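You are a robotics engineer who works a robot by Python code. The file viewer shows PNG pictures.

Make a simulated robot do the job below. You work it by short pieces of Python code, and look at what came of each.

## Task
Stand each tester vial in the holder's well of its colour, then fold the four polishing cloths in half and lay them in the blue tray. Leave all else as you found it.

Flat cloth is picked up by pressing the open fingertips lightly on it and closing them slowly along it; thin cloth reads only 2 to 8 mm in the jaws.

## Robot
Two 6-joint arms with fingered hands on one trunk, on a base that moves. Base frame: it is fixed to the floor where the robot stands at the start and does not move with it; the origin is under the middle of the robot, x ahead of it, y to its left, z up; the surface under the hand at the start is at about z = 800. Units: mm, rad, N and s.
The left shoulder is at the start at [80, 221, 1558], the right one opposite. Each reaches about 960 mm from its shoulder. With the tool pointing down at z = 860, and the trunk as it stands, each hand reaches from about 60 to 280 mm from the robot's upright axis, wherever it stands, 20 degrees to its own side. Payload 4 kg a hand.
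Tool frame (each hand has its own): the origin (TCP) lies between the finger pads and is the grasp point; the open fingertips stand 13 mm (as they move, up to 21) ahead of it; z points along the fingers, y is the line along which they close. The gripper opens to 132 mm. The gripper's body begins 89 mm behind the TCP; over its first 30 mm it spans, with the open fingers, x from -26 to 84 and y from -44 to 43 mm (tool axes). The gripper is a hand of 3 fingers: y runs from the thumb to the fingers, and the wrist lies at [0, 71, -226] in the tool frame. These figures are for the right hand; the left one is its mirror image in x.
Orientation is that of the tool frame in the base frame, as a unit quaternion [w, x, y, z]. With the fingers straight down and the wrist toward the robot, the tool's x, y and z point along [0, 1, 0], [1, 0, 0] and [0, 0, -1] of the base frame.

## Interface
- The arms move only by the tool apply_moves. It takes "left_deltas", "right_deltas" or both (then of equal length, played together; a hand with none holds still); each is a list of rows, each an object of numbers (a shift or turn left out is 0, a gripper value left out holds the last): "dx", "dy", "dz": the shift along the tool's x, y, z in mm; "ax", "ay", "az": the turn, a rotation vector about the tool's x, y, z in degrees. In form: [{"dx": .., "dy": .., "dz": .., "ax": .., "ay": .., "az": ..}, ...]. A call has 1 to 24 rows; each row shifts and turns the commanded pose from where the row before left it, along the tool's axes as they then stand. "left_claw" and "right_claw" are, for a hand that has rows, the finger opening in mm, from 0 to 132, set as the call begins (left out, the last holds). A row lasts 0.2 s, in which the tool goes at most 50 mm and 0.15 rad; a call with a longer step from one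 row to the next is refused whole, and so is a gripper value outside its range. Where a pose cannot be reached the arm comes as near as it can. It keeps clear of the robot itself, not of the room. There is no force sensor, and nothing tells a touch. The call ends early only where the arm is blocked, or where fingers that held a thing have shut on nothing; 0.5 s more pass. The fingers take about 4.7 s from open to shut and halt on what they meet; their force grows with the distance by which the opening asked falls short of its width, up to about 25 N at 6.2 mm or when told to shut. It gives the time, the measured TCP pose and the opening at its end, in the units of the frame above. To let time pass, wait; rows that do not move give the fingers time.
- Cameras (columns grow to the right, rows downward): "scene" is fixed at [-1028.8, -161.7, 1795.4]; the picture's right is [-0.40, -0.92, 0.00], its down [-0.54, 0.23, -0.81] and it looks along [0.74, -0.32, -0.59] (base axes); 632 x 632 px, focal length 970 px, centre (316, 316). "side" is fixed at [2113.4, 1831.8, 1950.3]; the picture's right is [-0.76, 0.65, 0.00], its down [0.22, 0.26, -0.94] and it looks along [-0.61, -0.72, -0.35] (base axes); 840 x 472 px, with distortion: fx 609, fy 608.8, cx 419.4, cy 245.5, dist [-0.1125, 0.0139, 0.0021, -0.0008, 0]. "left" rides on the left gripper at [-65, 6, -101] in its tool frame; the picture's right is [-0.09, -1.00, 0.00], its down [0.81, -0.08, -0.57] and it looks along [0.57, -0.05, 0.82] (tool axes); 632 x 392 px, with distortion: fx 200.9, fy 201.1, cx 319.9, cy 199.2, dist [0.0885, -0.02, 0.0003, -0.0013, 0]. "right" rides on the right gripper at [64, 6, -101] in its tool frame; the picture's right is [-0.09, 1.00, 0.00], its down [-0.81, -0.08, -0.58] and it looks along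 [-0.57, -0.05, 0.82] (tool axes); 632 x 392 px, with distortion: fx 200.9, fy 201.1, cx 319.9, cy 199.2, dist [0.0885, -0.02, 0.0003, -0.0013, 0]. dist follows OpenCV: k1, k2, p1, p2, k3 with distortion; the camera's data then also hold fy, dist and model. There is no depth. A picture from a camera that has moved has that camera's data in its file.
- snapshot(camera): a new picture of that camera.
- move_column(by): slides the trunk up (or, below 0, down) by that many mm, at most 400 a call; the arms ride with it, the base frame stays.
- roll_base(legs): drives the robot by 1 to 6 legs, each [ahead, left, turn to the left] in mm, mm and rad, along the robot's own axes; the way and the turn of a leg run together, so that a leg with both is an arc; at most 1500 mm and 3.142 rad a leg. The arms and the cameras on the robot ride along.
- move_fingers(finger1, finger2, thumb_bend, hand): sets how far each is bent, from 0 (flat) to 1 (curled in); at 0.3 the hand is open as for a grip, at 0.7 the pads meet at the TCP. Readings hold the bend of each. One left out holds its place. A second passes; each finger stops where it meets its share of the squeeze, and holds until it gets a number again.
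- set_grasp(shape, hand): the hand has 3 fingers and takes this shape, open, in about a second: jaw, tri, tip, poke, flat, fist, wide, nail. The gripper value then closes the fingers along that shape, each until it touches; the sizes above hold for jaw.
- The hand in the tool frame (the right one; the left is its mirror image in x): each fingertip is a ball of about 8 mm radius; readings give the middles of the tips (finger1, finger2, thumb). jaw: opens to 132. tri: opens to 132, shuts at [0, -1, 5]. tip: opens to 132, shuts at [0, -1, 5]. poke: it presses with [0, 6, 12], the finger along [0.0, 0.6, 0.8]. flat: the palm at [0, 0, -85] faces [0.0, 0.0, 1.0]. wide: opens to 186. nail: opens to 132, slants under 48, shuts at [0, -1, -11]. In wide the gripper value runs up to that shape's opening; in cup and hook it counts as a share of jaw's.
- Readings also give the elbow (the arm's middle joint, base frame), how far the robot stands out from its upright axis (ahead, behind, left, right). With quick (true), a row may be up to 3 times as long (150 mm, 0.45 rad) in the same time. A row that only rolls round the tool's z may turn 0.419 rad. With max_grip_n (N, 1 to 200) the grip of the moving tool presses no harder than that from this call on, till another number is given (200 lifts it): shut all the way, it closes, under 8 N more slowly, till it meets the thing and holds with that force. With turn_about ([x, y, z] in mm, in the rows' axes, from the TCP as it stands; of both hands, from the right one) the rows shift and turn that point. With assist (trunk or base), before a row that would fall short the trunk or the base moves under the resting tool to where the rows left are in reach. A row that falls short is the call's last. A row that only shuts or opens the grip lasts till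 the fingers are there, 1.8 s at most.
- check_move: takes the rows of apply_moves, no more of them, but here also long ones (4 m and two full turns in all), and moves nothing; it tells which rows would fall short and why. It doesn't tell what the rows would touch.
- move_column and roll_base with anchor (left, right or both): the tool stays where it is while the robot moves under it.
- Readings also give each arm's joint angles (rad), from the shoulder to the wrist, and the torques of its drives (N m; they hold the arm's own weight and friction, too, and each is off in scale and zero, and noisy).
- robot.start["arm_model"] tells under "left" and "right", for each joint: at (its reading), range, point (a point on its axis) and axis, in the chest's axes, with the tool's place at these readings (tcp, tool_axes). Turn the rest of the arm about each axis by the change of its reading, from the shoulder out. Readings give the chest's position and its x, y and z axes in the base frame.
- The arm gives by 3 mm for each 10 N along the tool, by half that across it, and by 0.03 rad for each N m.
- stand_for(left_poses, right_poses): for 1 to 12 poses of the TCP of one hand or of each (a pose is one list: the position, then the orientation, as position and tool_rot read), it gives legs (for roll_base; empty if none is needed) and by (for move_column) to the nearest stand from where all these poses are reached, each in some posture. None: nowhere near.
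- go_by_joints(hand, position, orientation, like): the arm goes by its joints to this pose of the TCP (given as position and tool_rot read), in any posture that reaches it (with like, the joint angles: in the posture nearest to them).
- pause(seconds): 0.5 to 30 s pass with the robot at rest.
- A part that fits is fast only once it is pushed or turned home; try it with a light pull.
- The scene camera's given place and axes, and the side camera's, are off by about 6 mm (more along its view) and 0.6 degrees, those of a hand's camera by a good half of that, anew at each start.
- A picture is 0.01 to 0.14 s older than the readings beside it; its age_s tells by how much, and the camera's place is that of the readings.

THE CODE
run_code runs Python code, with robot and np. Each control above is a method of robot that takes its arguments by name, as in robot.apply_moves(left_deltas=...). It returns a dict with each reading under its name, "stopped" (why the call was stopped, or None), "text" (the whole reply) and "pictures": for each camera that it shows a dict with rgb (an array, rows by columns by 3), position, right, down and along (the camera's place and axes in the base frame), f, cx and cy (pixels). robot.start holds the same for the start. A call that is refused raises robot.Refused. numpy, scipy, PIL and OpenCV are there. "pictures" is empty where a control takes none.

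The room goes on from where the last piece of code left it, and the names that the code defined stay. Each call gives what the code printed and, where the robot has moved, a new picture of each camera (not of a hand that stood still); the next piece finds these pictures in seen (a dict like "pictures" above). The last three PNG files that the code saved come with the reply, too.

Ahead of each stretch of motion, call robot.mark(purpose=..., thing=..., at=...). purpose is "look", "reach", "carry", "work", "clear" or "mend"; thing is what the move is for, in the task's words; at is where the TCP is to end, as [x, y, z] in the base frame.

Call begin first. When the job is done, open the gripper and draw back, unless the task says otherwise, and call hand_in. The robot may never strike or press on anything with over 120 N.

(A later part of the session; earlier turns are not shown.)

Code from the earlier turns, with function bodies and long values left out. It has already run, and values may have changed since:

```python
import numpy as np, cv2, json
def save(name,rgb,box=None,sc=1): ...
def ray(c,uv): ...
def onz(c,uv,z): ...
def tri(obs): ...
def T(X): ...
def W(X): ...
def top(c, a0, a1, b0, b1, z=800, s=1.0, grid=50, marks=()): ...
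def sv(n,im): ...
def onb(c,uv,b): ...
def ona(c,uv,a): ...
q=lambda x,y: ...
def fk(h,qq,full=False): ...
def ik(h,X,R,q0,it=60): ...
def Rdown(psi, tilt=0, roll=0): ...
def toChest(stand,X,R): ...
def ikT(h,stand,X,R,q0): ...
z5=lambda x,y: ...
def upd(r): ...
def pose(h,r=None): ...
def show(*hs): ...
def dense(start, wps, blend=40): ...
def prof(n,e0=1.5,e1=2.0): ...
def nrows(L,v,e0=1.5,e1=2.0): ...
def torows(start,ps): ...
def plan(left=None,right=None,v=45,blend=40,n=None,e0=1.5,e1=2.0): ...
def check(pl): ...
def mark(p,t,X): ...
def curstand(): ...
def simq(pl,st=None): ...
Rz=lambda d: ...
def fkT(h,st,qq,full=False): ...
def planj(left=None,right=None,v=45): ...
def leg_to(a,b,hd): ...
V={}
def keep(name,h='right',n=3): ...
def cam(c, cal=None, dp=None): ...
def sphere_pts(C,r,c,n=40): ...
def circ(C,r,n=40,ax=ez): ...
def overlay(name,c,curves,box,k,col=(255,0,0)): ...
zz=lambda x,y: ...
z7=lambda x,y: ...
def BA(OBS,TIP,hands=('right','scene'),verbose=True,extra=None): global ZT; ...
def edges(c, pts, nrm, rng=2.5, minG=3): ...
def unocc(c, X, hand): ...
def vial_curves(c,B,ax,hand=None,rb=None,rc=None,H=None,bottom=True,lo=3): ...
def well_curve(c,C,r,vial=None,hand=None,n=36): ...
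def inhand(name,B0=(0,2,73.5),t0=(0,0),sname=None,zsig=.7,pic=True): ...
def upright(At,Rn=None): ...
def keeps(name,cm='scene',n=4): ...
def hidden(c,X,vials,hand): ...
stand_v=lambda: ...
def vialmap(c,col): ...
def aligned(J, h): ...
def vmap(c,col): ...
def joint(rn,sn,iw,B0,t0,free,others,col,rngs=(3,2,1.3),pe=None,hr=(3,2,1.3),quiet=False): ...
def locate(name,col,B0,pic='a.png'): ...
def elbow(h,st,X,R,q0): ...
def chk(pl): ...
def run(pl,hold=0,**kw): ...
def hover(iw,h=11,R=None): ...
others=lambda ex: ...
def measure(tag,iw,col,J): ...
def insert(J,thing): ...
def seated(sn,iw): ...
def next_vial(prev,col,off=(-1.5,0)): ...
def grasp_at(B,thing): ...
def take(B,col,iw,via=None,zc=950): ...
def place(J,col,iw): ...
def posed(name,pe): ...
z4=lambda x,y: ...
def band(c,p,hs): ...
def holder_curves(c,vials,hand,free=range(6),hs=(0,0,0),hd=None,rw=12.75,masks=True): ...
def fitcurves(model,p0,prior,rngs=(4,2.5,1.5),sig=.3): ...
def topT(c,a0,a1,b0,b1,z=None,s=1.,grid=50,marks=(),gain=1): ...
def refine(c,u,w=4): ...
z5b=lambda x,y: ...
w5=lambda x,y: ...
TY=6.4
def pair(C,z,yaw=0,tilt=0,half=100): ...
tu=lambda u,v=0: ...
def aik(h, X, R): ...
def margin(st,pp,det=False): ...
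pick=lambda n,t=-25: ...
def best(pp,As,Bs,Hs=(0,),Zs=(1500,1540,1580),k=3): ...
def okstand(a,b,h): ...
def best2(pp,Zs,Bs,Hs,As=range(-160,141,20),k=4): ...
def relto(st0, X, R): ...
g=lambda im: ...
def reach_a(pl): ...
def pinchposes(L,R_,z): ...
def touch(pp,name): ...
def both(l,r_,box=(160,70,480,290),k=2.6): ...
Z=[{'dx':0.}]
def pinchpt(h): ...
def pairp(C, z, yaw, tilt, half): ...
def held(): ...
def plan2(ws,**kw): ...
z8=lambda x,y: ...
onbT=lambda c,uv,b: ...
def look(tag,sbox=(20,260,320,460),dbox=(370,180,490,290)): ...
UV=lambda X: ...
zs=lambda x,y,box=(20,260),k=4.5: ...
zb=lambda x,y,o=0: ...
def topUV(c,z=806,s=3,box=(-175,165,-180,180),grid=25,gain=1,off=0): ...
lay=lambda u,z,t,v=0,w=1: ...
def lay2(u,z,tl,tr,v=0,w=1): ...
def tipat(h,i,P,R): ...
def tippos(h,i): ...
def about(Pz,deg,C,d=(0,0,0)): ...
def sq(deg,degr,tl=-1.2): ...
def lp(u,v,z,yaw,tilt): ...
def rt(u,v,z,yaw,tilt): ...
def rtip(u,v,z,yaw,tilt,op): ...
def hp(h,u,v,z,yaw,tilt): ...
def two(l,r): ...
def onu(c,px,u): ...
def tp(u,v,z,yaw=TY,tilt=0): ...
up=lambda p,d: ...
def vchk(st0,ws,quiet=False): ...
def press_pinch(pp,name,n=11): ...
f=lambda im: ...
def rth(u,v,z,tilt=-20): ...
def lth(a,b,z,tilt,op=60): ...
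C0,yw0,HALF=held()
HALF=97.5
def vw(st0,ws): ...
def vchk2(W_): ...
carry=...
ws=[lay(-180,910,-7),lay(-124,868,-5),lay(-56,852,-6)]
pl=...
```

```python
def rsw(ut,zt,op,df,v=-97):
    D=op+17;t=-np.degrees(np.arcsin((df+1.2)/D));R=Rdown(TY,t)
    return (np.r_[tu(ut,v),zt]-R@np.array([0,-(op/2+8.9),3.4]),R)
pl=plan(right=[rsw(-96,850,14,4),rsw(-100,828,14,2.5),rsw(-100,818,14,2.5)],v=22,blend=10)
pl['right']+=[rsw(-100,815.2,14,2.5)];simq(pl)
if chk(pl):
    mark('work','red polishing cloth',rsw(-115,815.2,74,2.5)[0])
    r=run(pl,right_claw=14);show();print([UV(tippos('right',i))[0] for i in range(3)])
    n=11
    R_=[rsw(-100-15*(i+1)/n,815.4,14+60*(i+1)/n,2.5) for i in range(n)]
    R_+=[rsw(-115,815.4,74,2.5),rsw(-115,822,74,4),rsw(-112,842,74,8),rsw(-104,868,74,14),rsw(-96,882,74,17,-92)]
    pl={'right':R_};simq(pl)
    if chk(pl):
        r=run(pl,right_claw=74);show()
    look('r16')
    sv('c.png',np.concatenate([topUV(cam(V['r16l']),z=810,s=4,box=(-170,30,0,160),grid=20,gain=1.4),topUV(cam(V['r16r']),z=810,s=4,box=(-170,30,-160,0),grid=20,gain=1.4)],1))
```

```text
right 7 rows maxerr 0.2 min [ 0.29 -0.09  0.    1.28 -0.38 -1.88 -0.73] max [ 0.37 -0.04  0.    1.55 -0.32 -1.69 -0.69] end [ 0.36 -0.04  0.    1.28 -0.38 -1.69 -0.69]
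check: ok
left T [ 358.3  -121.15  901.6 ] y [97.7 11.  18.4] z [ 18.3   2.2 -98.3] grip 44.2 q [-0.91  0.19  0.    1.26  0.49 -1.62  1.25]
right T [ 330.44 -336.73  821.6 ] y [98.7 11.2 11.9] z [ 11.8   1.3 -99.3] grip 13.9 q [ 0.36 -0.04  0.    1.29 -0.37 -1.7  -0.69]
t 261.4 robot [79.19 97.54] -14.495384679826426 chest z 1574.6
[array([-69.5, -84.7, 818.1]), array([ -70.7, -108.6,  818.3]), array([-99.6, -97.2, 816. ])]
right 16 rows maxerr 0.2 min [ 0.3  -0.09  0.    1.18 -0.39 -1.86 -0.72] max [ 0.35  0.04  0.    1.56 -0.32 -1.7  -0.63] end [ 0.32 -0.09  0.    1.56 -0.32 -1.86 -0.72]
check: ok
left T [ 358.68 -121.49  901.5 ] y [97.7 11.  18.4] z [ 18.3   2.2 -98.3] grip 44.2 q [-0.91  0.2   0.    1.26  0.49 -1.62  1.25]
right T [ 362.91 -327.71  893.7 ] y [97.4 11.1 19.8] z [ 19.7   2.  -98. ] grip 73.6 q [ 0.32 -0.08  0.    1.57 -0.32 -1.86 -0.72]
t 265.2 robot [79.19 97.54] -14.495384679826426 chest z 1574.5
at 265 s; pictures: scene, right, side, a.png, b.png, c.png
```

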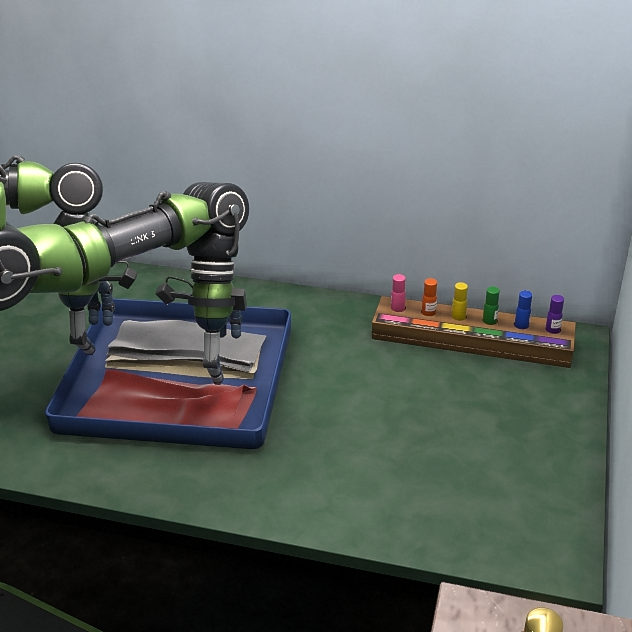

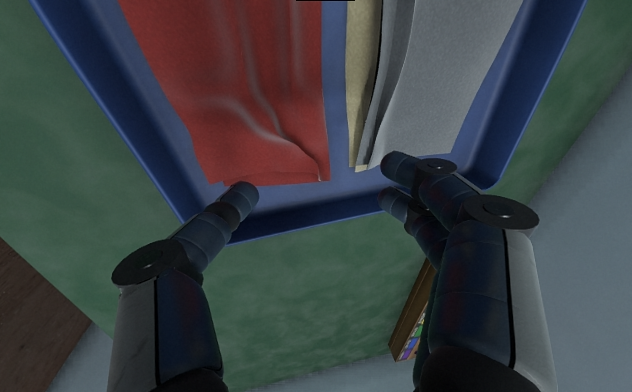

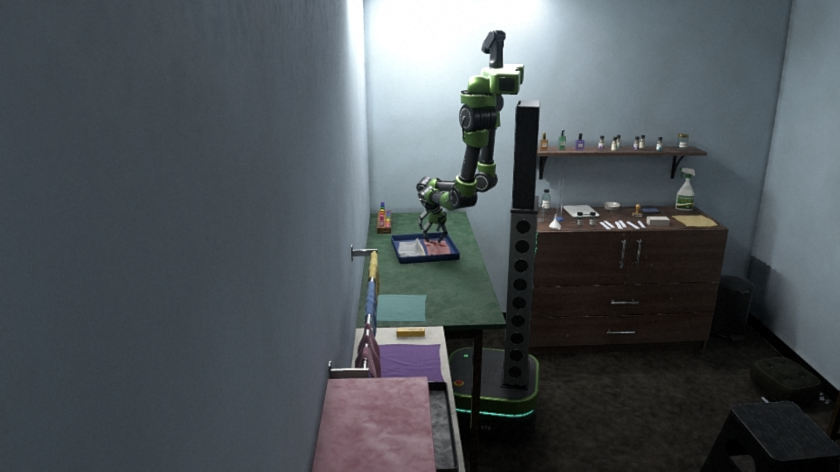

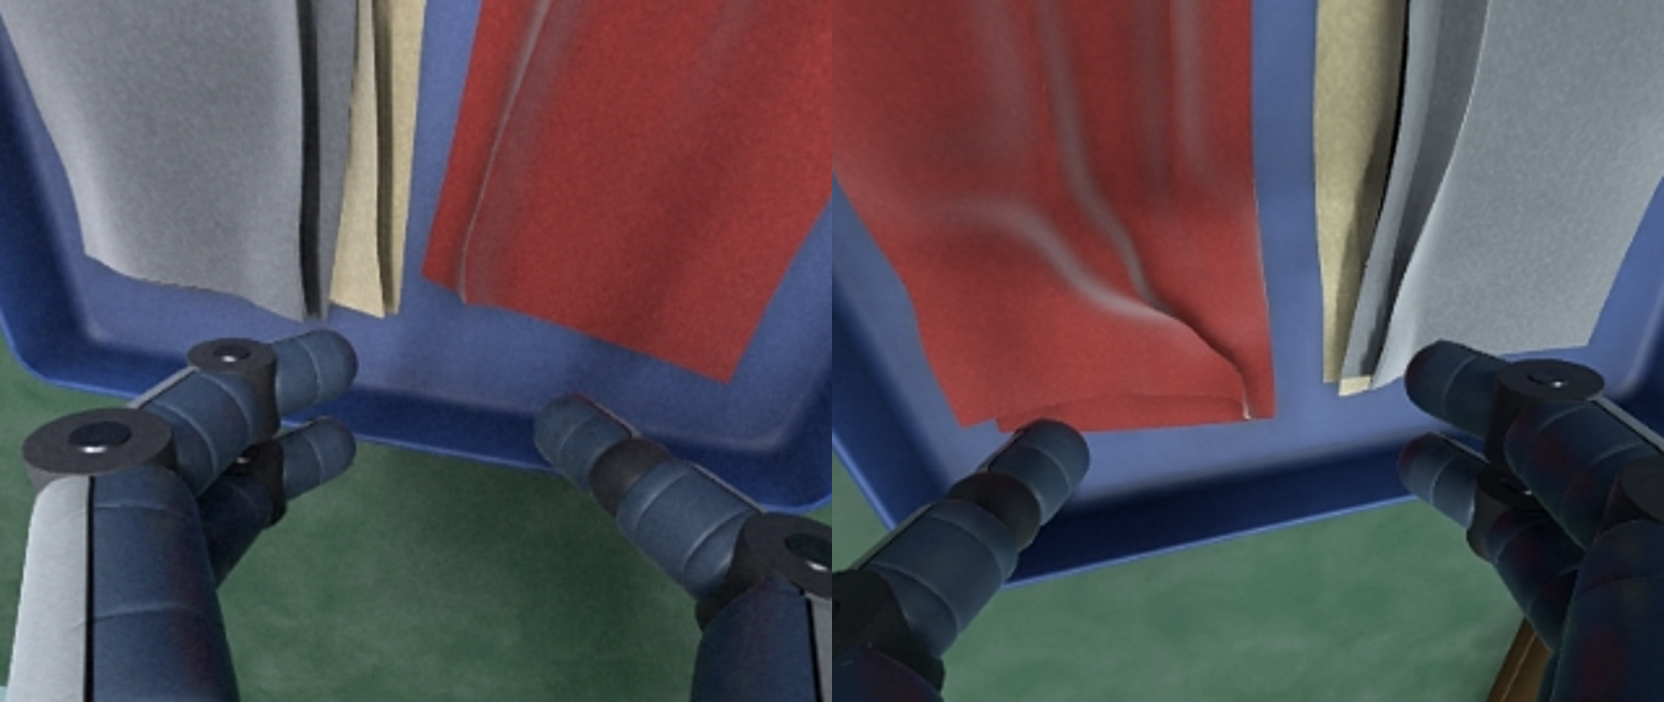

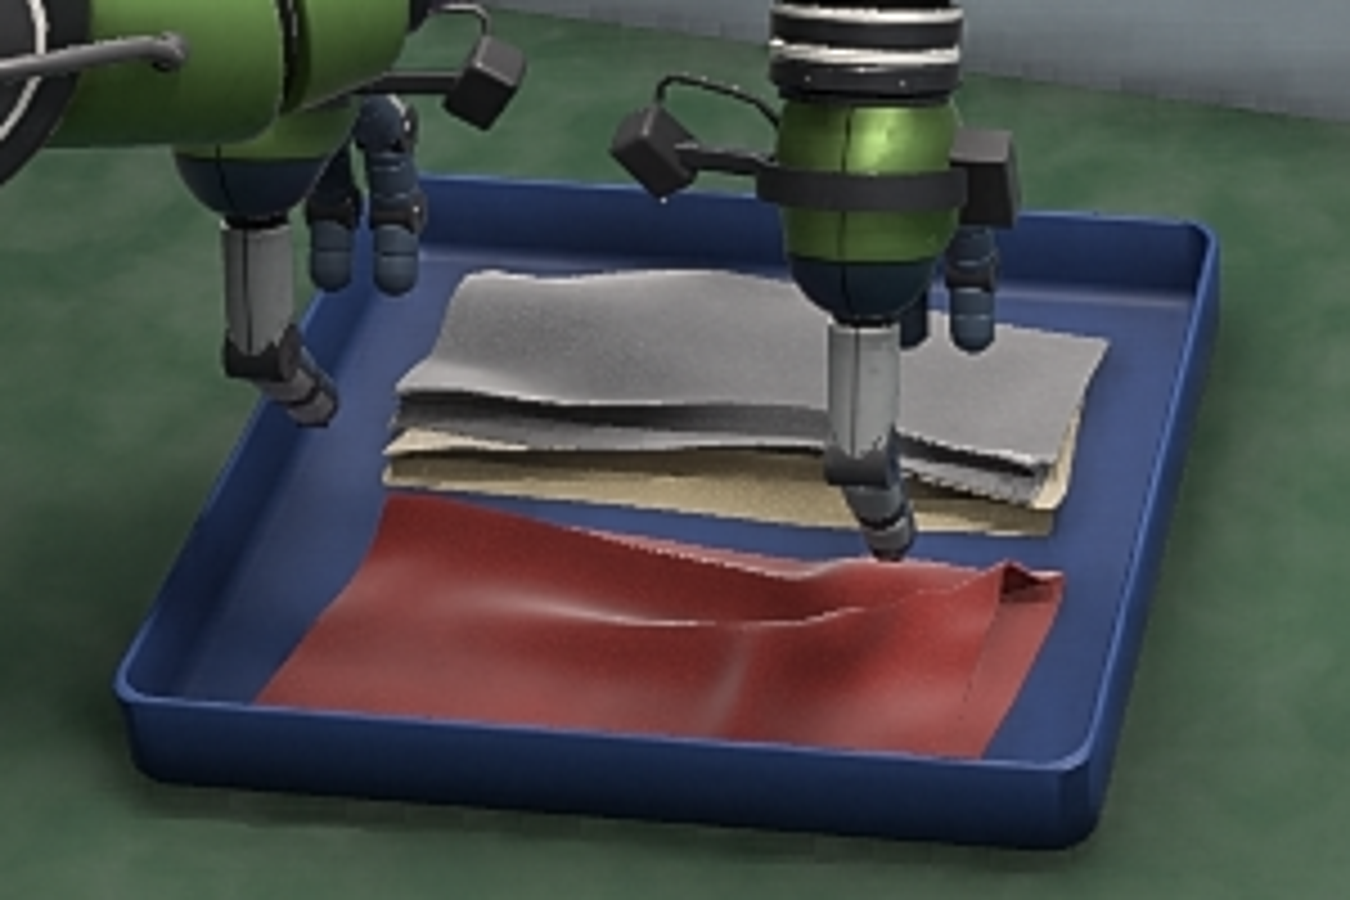

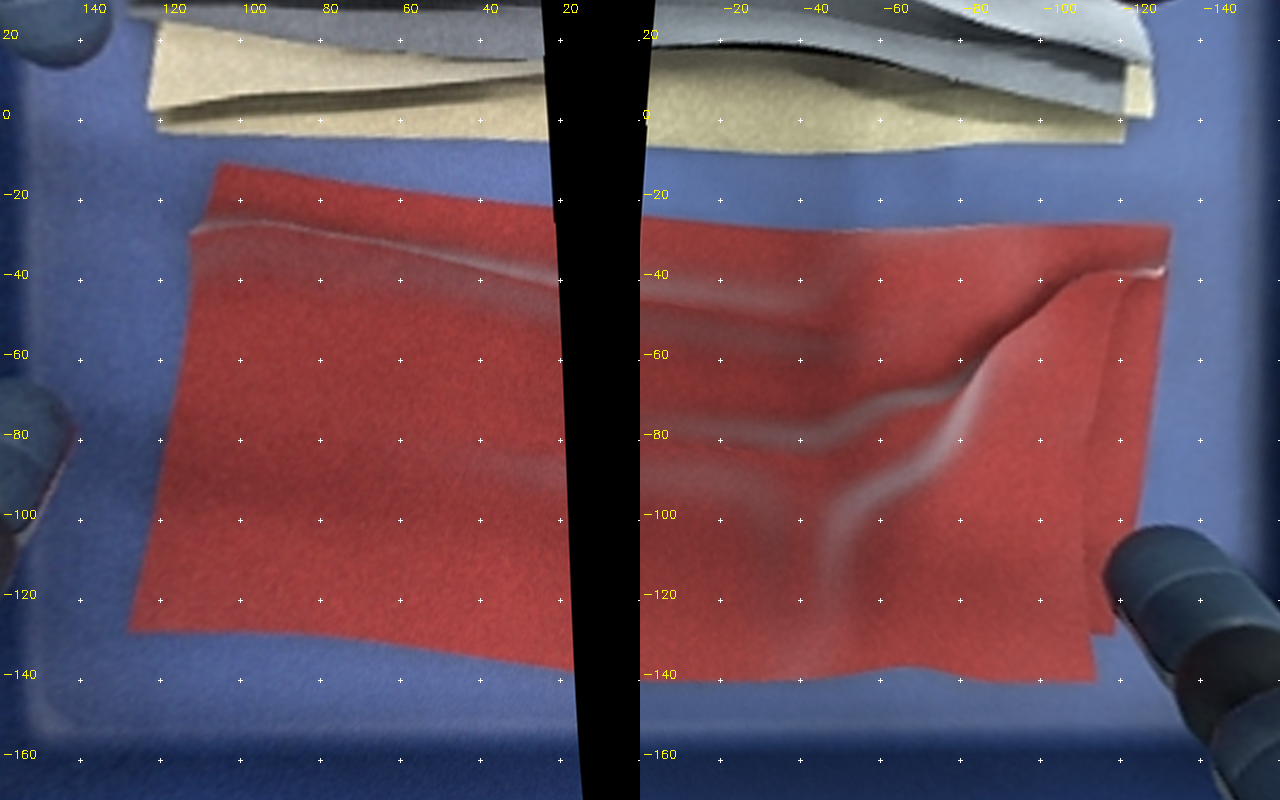

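```python
PP={'left':np.array([0,0,2.]),'right':np.array([0,0,2.])};HALF=99
tpz=lambda z,t=-1:pair((555,425),z,-3.8,t,99)
for Zs in([1575],[1535],[1500],[1470],[1440]):
    print(best2([tpz(812),tpz(865,-6),pair((530,400),950,0,-32,99)],Zs,range(100,201,15),[0,10,15,20,25,30,40],As=range(20,131,15),k=4))
```

```text
[(-0.051, 80, 145, 0, 1575), (-0.059, 95, 100, 0, 1575), (-0.084, 65, 175, 0, 1575), (-0.086, 80, 130, 0, 1575)]
[(-0.065, 50, 100, 0, 1535), (-0.069, 35, 145, 0, 1535), (-0.07, 95, 130, 15, 1535), (-0.073, 80, 115, 10, 1535)]
[(-0.008, 95, 130, 15, 1500), (-0.012, 95, 115, 15, 1500), (-0.012, 80, 130, 15, 1500), (-0.051, 65, 130, 15, 1500)]
[(-0.031, 80, 100, 20, 1470), (-0.034, 65, 130, 20, 1470), (-0.038, 50, 130, 15, 1470), (-0.04, 80, 115, 20, 1470)]
[(-0.05, 50, 115, 10, 1440), (-0.05, 50, 100, 20, 1440), (-0.051, 65, 130, 10, 1440), (-0.054, 35, 145, 20, 1440)]
at 265 s; pictures: none, as the robot has not moved
```

```python
for st in[(80,130,20,1470),(95,130,15,1500),(85,160,15,1500),(130,170,0,1500),(80,160,20,1500),(65,150,30,1500),(80,150,20,1520)]:
    print(st,okstand(*st[:3]),round(margin(st,[tpz(812)]),3),margin(st,[tpz(812)],True))
res=sorted([(float(round(margin((a,b,h,z),[tpz(812)]),3)),a,b,h,z) for a in range(50,135,10) for b in range(110,216,15) for h in(0,5,10,15,20,25,30) for z in(1460,1480,1500,1520,1540) if okstand(a,b,h)],reverse=True)
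print(res[:12])
for z in(1520,1540):print([x for x in res if x[4]==z][:3])
```

```text
(80, 130, 20, 1470) True 0.047 [('left', array([-0.07,  0.71,  0.  ,  0.44, -0.22, -1.8 , -0.32]), 0, 421), ('right', array([-0.42,  0.51,  0.  ,  0.8 ,  0.5 , -1.78,  0.83]), 0, 338)]
(95, 130, 15, 1500) True 0.048 [('left', array([ 0.04,  0.58,  0.  ,  0.57, -0.23, -1.8 , -0.34]), 0, 394), ('right', array([-0.52,  0.66,  0.  ,  0.44,  0.5 , -1.59,  0.74]), 0, 365)]
(85, 160, 15, 1500) False 0.085 [('left', array([-0.02,  0.6 ,  0.  ,  0.55, -0.2 , -1.81, -0.29]), 0, 394), ('right', array([-0.47,  0.56,  0.  ,  0.62,  0.47, -1.68,  0.73]), 0, 347)]
(130, 170, 0, 1500) True -0.014 [('left', array([ 0.3 ,  0.2 ,  0.  ,  1.18, -0.26, -2.01, -0.4 ]), 3, 278), ('right', array([-0.75,  0.73,  0.  ,  0.29,  0.48, -1.54,  0.67]), 0, 347)]
(80, 160, 20, 1500) False -0.042 [('left', array([-0.12,  0.72,  0.  ,  0.33, -0.18, -1.7 , -0.26]), 8, 421), ('right', array([-0.38,  0.47,  0.  ,  0.77,  0.48, -1.74,  0.76]), 0, 332)]
(65, 150, 30, 1500) False -0.265 [('left', array([-0.29,  0.88,  0.  ,  0.1 , -0.17, -1.61, -0.24]), 53, 440), ('right', array([-0.2 ,  0.38,  0.  ,  0.92,  0.48, -1.79,  0.78]), 0, 317)]
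(80, 150, 20, 1520) False -0.132 [('left', array([-0.1 ,  0.81,  0.  ,  0.1 , -0.19, -1.56, -0.24]), 26, 443), ('right', array([-0.4 ,  0.57,  0.  ,  0.53,  0.48, -1.61,  0.7 ]), 0, 358)]
[(0.105, 80, 140, 15, 1480), (0.101, 90, 140, 15, 1480), (0.097, 70, 125, 15, 1460), (0.095, 60, 140, 15, 1460), (0.094, 90, 125, 15, 1480), (0.082, 80, 110, 15, 1460), (0.078, 80, 125, 20, 1460), (0.077, 70, 140, 15, 1460), (0.071, 70, 140, 15, 1480), (0.066, 90, 140, 15, 1500), (0.064, 80, 125, 15, 1460), (0.063, 60, 125, 15, 1460)]
[(-0.026, 90, 140, 15, 1520), (-0.05, 80, 140, 15, 1520), (-0.051, 70, 110, 10, 1520)]
[(-0.053, 90, 110, 10, 1540), (-0.055, 60, 140, 5, 1540), (-0.056, 70, 110, 5, 1540)]
at 265 s; pictures: none, as the robot has not moved
```

```python
stT=(82,132,15,1478.5);stH=(82,132,15,1574.5);stN=(79,98,-14.5,1574.5)
for z,t in[(812,-1),(850,-4),(865,-6),(865,-10)]:print(z,t,margin(stT,[tpz(z,t)],True))
W1=vw(stH,[pair((500,200),940,10,-20,105),pair((552,425),865+96,-3.8,-9,99)])
W2=vw(stT,[tpz(835,-3),tpz(812,-1)])
W3=vw(stH,[pair((540,390),955,0,-14,99),pair((480,200),958,14,-22,99),pair((425,130),958,28,-21,99)])
W4=vw(stN,[lay(-184,955,-10),lay(-180,910,-7),lay(-122,868,-5),lay(-56,855,-6),lay(-40,840,-2)])
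vchk2(W1+W2+W3+W4)
print([margin(stH,[w],True) for w in[pair((540,390),955,0,-14,99),pair((480,200),958,14,-22,99),pair((425,130),958,28,-21,99)]])
```

```text
812 -1 [('left', array([ 0.03,  0.59,  0.  ,  0.64, -0.23, -1.87, -0.35]), 0, 394), ('right', array([-0.51,  0.62,  0.  ,  0.58,  0.49, -1.69,  0.77]), 0, 359)]
850 -4 [('left', array([ 0.03,  0.47,  0.  ,  0.96, -0.23, -2.01, -0.4 ]), 5, 360), ('right', array([-0.52,  0.5 ,  0.  ,  0.91,  0.48, -1.83,  0.88]), 0, 328)]
865 -6 [('left', array([ 0.04,  0.43,  0.  ,  1.08, -0.23, -2.01, -0.42]), 17, 348), ('right', array([-0.53,  0.47,  0.  ,  1.02,  0.46, -1.87,  0.91]), 0, 317)]
865 -10 [('left', array([ 0.05,  0.38,  0.  ,  1.16, -0.21, -2.01, -0.42]), 8, 332), ('right', array([-0.56,  0.43,  0.  ,  1.09,  0.42, -1.85,  0.93]), 0, 304)]
['left hand would fall short: row 2, 3, 5, 6 (row 2: joint 5 at its end (1 is at the shoulder); short by 173.0 mm and 0.244 rad; another posture of the ']
[[('left', array([ 0.01,  0.24,  0.  ,  1.35, -0.13, -2.01, -0.3 ]), 8, 285), ('right', array([-0.55,  0.3 ,  0.  ,  1.27,  0.34, -1.88,  0.86]), 0, 268)], [('left', array([-0.47, -0.1 ,  0.  ,  1.77,  0.15, -1.95,  0.49]), 0, 170), ('right', array([-0.28, -0.18,  0.  ,  1.84,  0.1 , -1.96,  0.32]), 0, 152)], [('left', array([-0.79, -0.2 ,  0.  ,  1.87,  0.29, -1.83,  1.07]), 0, 167), ('right', array([-0.12, -0.32,  0.  ,  1.96, -0.03, -1.97, -0.11]), 0, 120)]]
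at 265 s; pictures: scene, side
```

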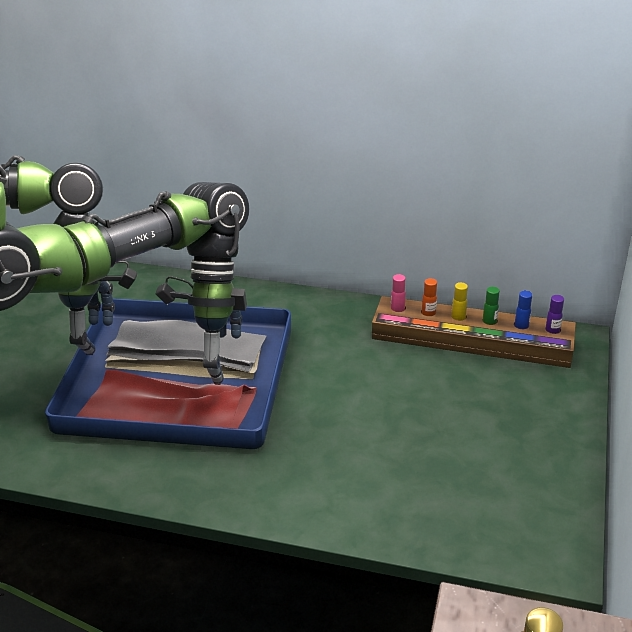

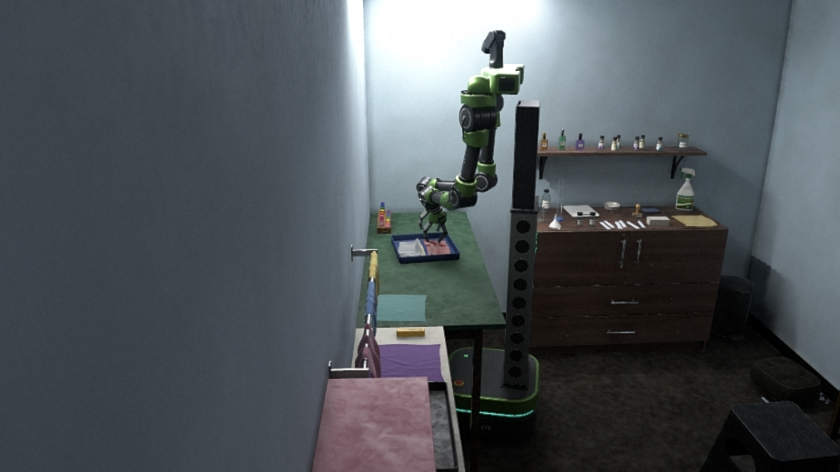

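```python
def nt(st,C,z,yaw,lim=1.93):
    for t in range(-1,-50,-2):
        o=margin(st,[pair(C,z,yaw,t,99)],True)
        if all(x[2]<1 and abs(x[1][5])<=lim for x in o): return t
stT=(82,132,15,1486.5);DZ=88
for st,C,z,y in[(stH,(500,200),930,10),(stH,(545,380),943,0),(stT,(555,425),855,-3.8),(stT,(555,425),835,-3.8),(stT,(555,425),822,-3.8),(stH,(540,390),955,0),(stH,(480,200),958,14),(stH,(425,130),958,28)]:print(C,z,nt(st,C,z,y))
print(margin(stT,[tpz(812)],True))
W1=vw(stH,[pair((500,200),930,10,-21,105),pair((555,425),855+DZ,-3.8,-13,99)])
W2=vw(stT,[tpz(835,-7),tpz(822,-3),tpz(812,-1)])
W3=vw(stH,[pair((550,415),925,-3,-10,99),pair((530,370),955,0,-23,99),pair((480,200),958,14,-27,99),pair((425,130),958,28,-25,99)])
vchk2(W1+W2+W3+W4)
```

```text
(500, 200) 930 -19
(545, 380) 943 -19
(555, 425) 855 -15
(555, 425) 835 -7
(555, 425) 822 -1
(540, 390) 955 -23
(480, 200) 958 -25
(425, 130) 958 -23
[('left', array([ 0.03,  0.61,  0.  ,  0.57, -0.23, -1.83, -0.34]), 0, 401), ('right', array([-0.51,  0.65,  0.  ,  0.5 ,  0.49, -1.64,  0.74]), 0, 367)]
ok
at 265 s; pictures: scene, side
```

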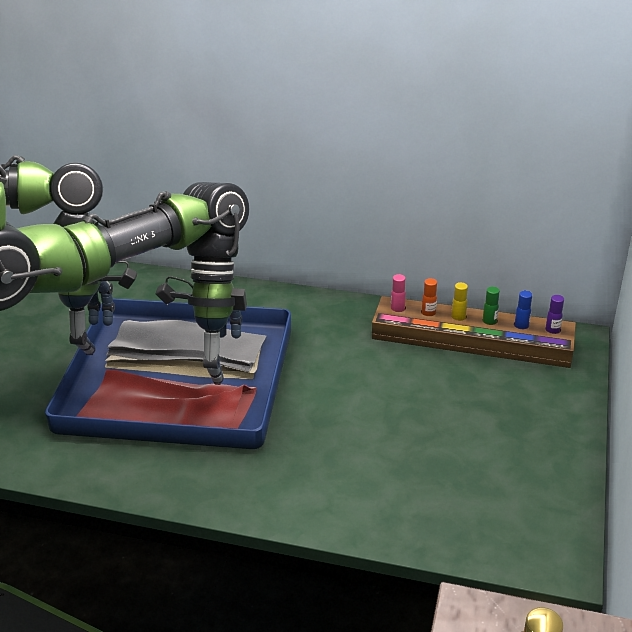

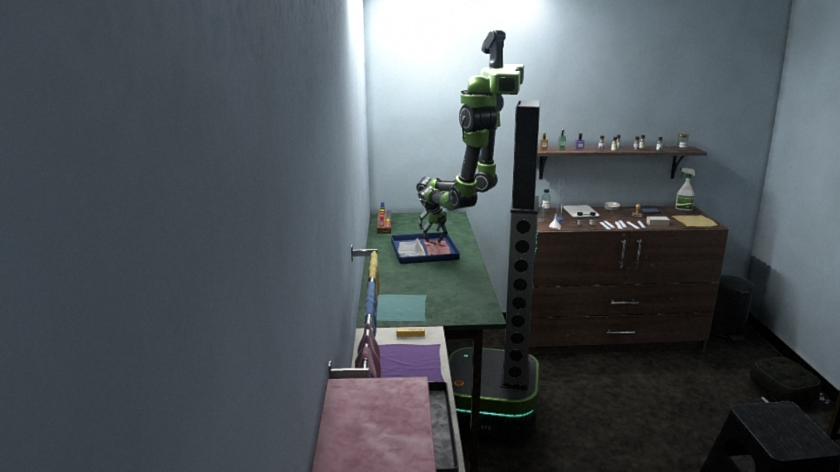

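```python
hv=pair((555,425),855+DZ,-3.8,-15,99)
mark('reach','teal polishing cloth',hv['right'][0]-[0,0,DZ])
r=upd(robot.roll_base(legs=[leg_to(82,132,15)]));print(r['stopped']);show()
st=curstand();print(margin((*st[:3],st[3]-DZ),[tpz(812)],True))
pl=plan2([pair((515,220),925,12,-20,103),hv],v=45,blend=80);simq(pl)
if reach_a(pl) and chk(pl):
    r=run(pl,left_claw=62,right_claw=62);show()
    if not r.get('bad'):
        r=upd(robot.move_column(by=-DZ));print(r['stopped']);show()
    keep('t0r',n=3);keep('t0l','left',n=3)
    sv('a.png',np.concatenate([topT(cam(V['t0l']),390,720,425,595,s=3.5,grid=25,gain=1.3),topT(cam(V['t0r']),390,720,255,425,s=3.5,grid=25,gain=1.3)],1))
```

```text
None
left T [431.74  81.62 901.5 ] y [79.5 57.7 18.4] z [ 14.7  11.1 -98.3] grip 44.2 q [-0.91  0.19  0.    1.26  0.49 -1.62  1.25]
right T [537.61 -95.31 893.4 ] y [79.  58.  19.8] z [ 16.1  11.5 -98. ] grip 73.6 q [ 0.32 -0.08  0.    1.57 -0.32 -1.86 -0.72]
t 267.2 robot [ 75.35 129.31] 15.01194176941097 chest z 1574.5
[('left', array([ 0.03,  0.67,  0.  ,  0.47, -0.23, -1.78, -0.33]), 0, 416), ('right', array([-0.5 ,  0.72,  0.  ,  0.37,  0.48, -1.59,  0.71]), 0, 383)]
left 12 rows maxerr 0.0 min [-0.86  0.03  0.    1.16 -0.17 -1.96 -0.42] max [ 0.07  0.35  0.    1.53  0.47 -1.65  1.19] end [ 0.07  0.35  0.    1.16 -0.17 -1.92 -0.42]
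right 12 rows maxerr 0.0 min [-0.58 -0.09  0.    1.06 -0.28 -1.94 -0.63] max [ 0.26  0.42  0.    1.62  0.35 -1.75  0.92] end [-0.58  0.42  0.    1.06  0.35 -1.75  0.92]
left furthest toward wall [621.47 624.48 556.1 ]
right furthest toward wall [608.41 611.35 552.25]
check: ok
left T [561.58 524.73 942.6 ] y [96.4 -5.7 25.9] z [ 25.9  -2.1 -96.6] grip 61.4 q [ 0.06  0.33  0.    1.2  -0.17 -1.93 -0.41]
right T [548.96 326.93 943.2 ] y [96.4 -6.7 25.7] z [ 25.6  -1.9 -96.7] grip 61.1 q [-0.58  0.39  0.    1.1   0.35 -1.76  0.93]
t 271.0 robot [ 75.29 129.39] 15.01194176941097 chest z 1574.5
None
left T [561.4  524.97 855.2 ] y [96.4 -5.7 25.9] z [ 25.9  -2.1 -96.6] grip 61.4 q [ 0.06  0.33  0.    1.2  -0.17 -1.94 -0.41]
right T [549.9  327.02 855.2 ] y [96.4 -6.7 25.7] z [ 25.6  -1.9 -96.7] grip 61.1 q [-0.57  0.39  0.    1.11  0.35 -1.77  0.93]
t 272.5 robot [ 75.29 129.39] 15.01194176941097 chest z 1486.0
at 272 s; pictures: scene, right, left, side, a.png
```

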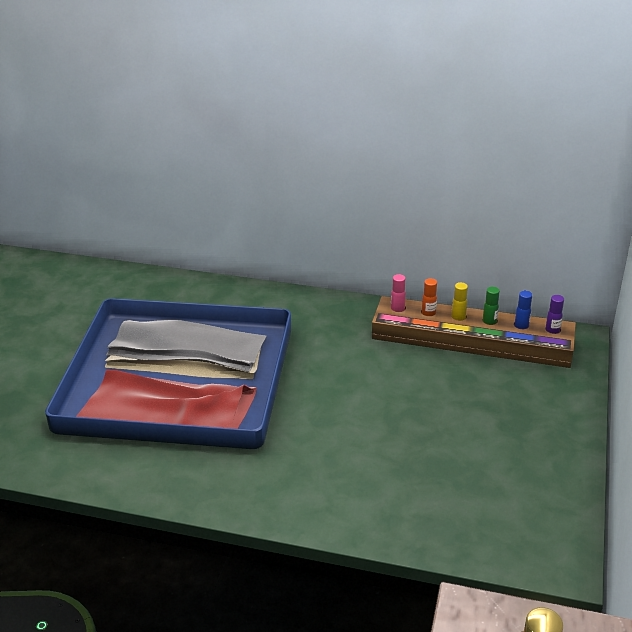

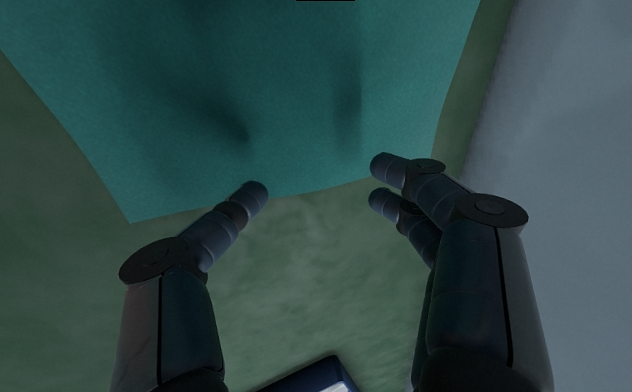

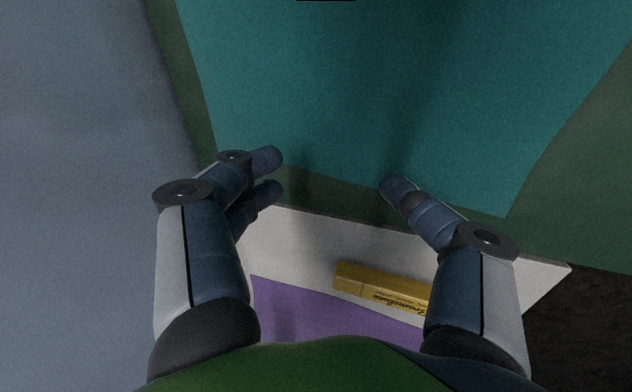

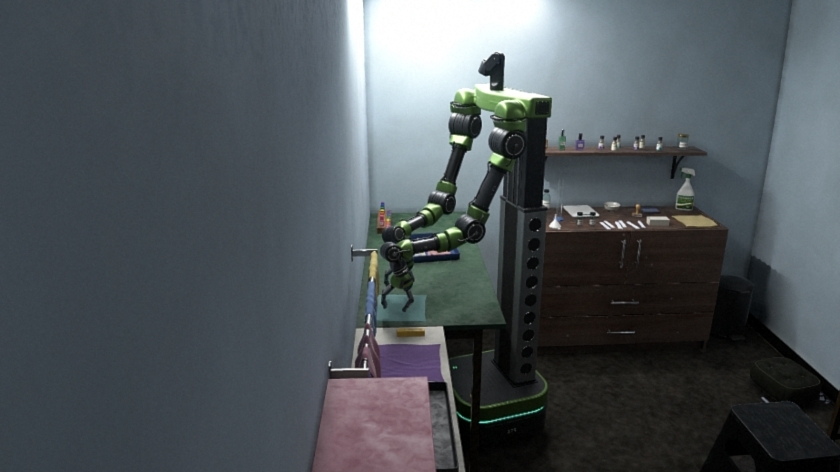

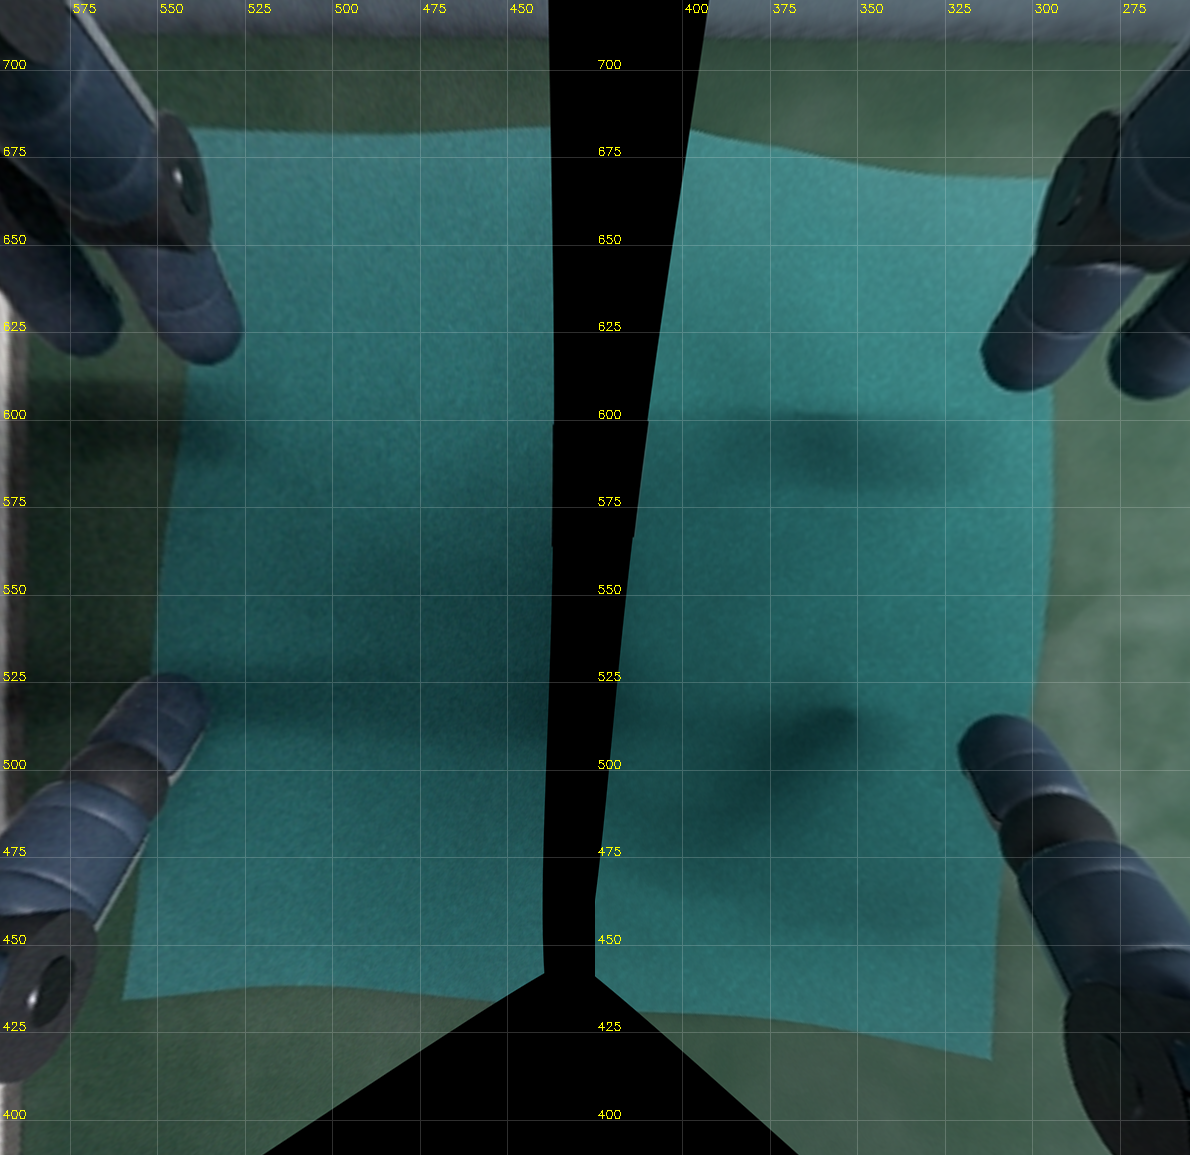

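```python
pp=pinchposes((561.3,523.5),(546.5,323),812.5)
yw=np.degrees(np.arctan2(pp['left'][1][1,1],pp['left'][1][0,1]))
pl={}
for h in pp:
    X=pose(h)[0]
    pl[h]=[(np.r_[X[:2]*(1-s)+s*pp[h][0][:2],z],Rdown(yw,t)) for s,z,t in zip([.4,.85,1,1,1,1,1],[848,837,827,820,816,813.3,812.5],[-12,-7.5,-3.5,-1,-.7,-.7,-.7])]
simq(pl)
if reach_a(pl) and chk(pl):
    mark('reach','teal polishing cloth',pp['right'][0])
    r=run(pl);show()
    for h in pp:print([tippos(h,i).round(1) for i in range(3)])
    if not r.get('bad') and all(pose(h)[0][2]<816 for h in pp):
        r=upd(robot.apply_moves(left_deltas=Z*9,right_deltas=Z*9,left_claw=0,right_claw=0,max_grip_n=20));print(r['stopped']);show()
        for h in pp:print([tippos(h,i).round(1) for i in range(3)])
    keep('t1r',n=3);keep('t1l','left',n=3)
    sv('a.png',np.concatenate([topT(cam(V['t1l']),410,700,425,595,s=3.5,grid=25,gain=1.5),topT(cam(V['t1r']),410,700,255,425,s=3.5,grid=25,gain=1.5)],1))
```

```text
left 7 rows maxerr 0.2 min [ 0.02  0.39  0.    0.46 -0.23 -1.92 -0.42] max [ 0.06  0.67  0.    1.08 -0.19 -1.79 -0.33] end [ 0.02  0.67  0.    0.46 -0.23 -1.79 -0.33]
right 7 rows maxerr 0.2 min [-0.56  0.45  0.    0.45  0.38 -1.75  0.73] max [-0.5   0.68  0.    0.99  0.49 -1.63  0.9 ] end [-0.5   0.68  0.    0.45  0.49 -1.63  0.73]
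left furthest toward wall [679.05 638.52 579.93]
right furthest toward wall [664.33 623.72 575.43]
check: ok
left T [561.89 523.33 814.2 ] y [99.7 -7.7  1.2] z [   1.3    0.2 -100. ] grip 61.7 q [ 0.01  0.62  0.    0.57 -0.23 -1.84 -0.34]
right T [546.75 323.23 814.1 ] y [99.7 -7.   1.3] z [   1.3   -0.  -100. ] grip 61.4 q [-0.49  0.61  0.    0.59  0.49 -1.69  0.76]
t 274.4 robot [ 75.35 129.31] 15.01194176941097 chest z 1486.4
[array([599.1, 508.9, 809.9]), array([601.8, 533. , 809. ]), array([521.9, 526.4, 809.4])]
[array([586.5, 333.4, 809.7]), array([585.1, 308.4, 808.8]), array([506.4, 326.4, 809.6])]
None
left T [562.11 523.37 813.  ] y [99.7 -7.7  1.5] z [   1.5    0.3 -100. ] grip 10.6 q [ 0.01  0.62  0.    0.58 -0.23 -1.84 -0.34]
right T [547.46 323.78 813.4 ] y [99.7 -7.2  1.8] z [   1.8   -0.1 -100. ] grip 11.6 q [-0.49  0.61  0.    0.59  0.48 -1.69  0.76]
t 278.1 robot [ 75.43 129.37] 15.01194176941097 chest z 1486.4
[array([566.8, 511.5, 809.2]), array([570.5, 534.3, 809.8]), array([552.5, 524.7, 812. ])]
[array([549. , 335.9, 810.4]), array([553.7, 312.2, 810.4]), array([535.7, 324.5, 812.8])]
at 278 s; pictures: scene, right, left, side, a.png
```

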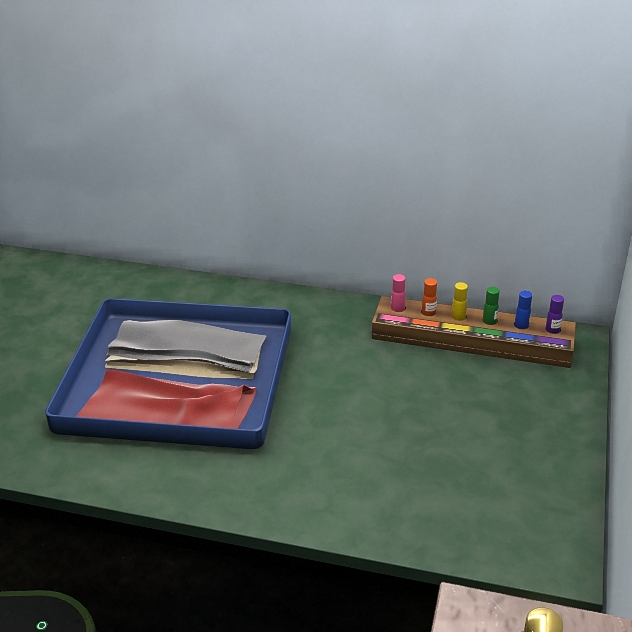

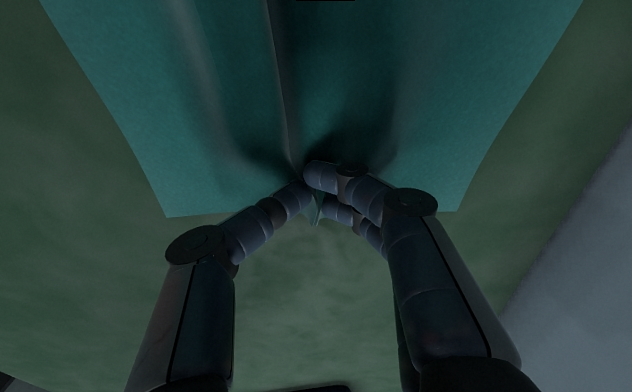

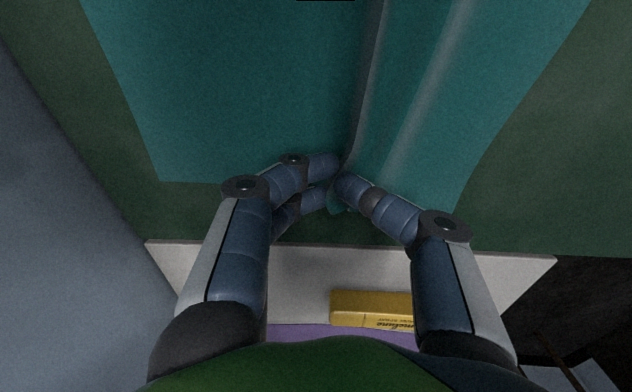

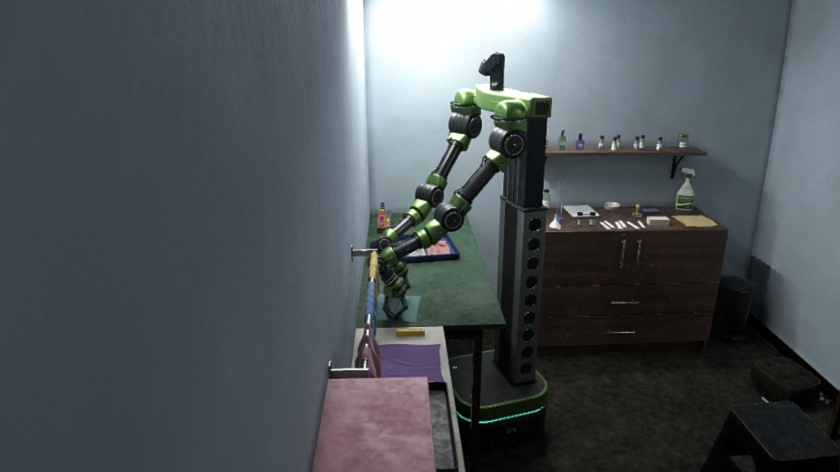

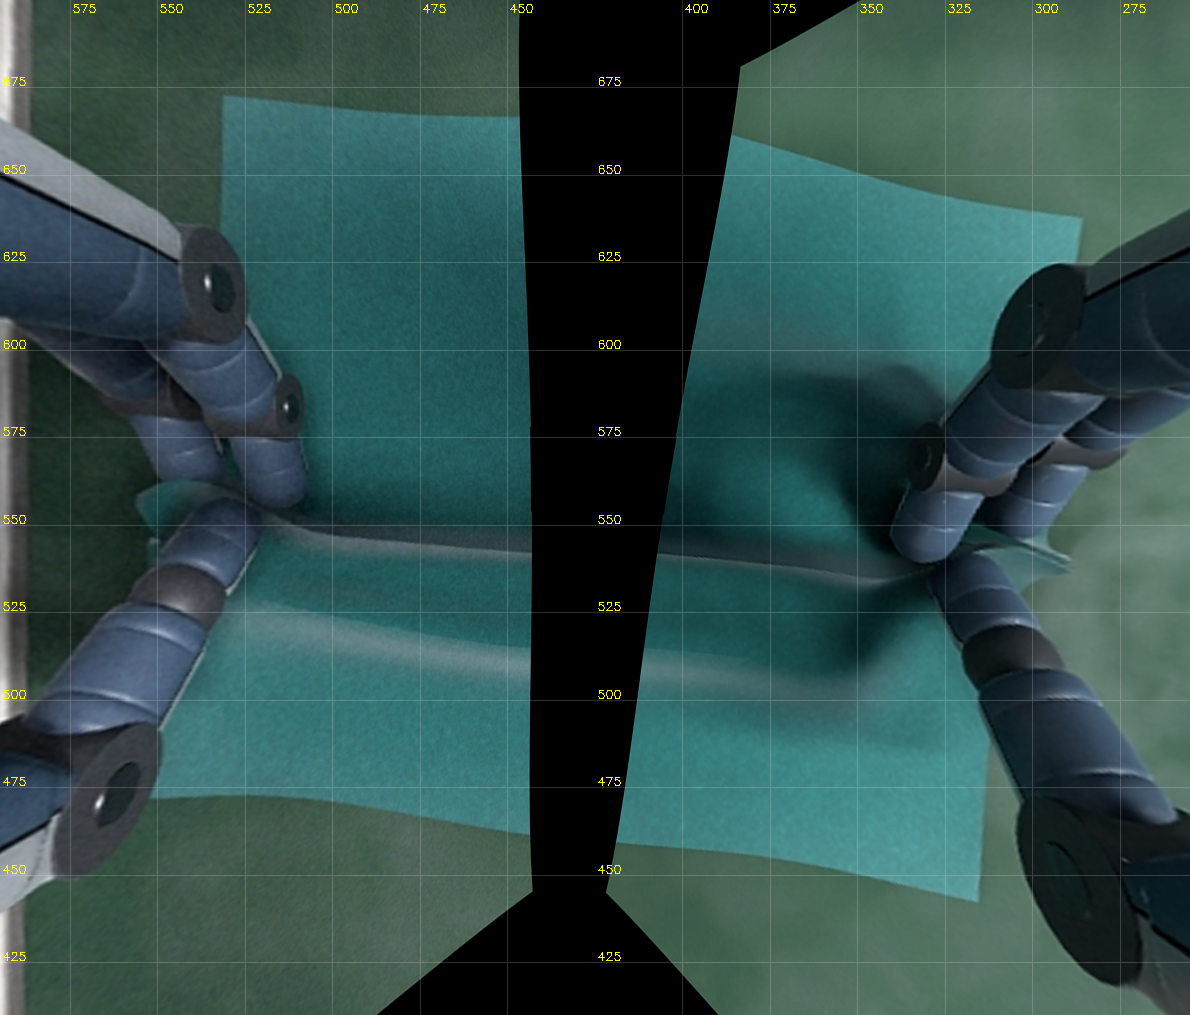

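```python
import inspect
show()
print(curstand())
```

```text
left T [562.11 523.37 813.  ] y [99.7 -7.7  1.5] z [   1.5    0.3 -100. ] grip 10.6 q [ 0.01  0.62  0.    0.58 -0.23 -1.84 -0.34]
right T [547.46 323.78 813.4 ] y [99.7 -7.2  1.8] z [   1.8   -0.1 -100. ] grip 11.6 q [-0.49  0.61  0.    0.59  0.48 -1.69  0.76]
t 278.1 robot [ 75.43 129.37] 15.01194176941097 chest z 1486.4
(np.float64(75.43099325511892), np.float64(129.36987770167445), np.float64(15.01194176941097), 1486.4)
at 278 s; pictures: none, as the robot has not moved
```

```python
look('t9',sbox=(20,230,330,470))
sv('a.png',np.hstack([topT(V['t9l'],420,710,400,600,s=2.5,grid=20,gain=1.3),topT(V['t9r'],420,710,260,460,s=2.5,grid=20,gain=1.3)]))
sv('c.png',np.hstack([V['t9l']['rgb'],V['t9r']['rgb']]))
save('b.png',V['st9']['rgb'],(0,200,420,480),3)
```

```text
Traceback (most recent call last):
  File "code128", line 3, in <module>
    sv('c.png',np.hstack([V['t9l']['rgb'],V['t9r']['rgb']]))
    ~~^^^^^^^^^^^^^^^^^^^^^^^^^^^^^^^^^^^^^^^^^^^^^^^^^^^^^^
  File "code3", line 25, in sv
    def sv(n,im): Image.fromarray(im).save(n)
                  ~~~~~~~~~~~~~~~^^^^
TypeError: Cannot handle this data type: (1, 1, 3), <f8
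at 278 s; pictures: b.png, c.png, a.png
```

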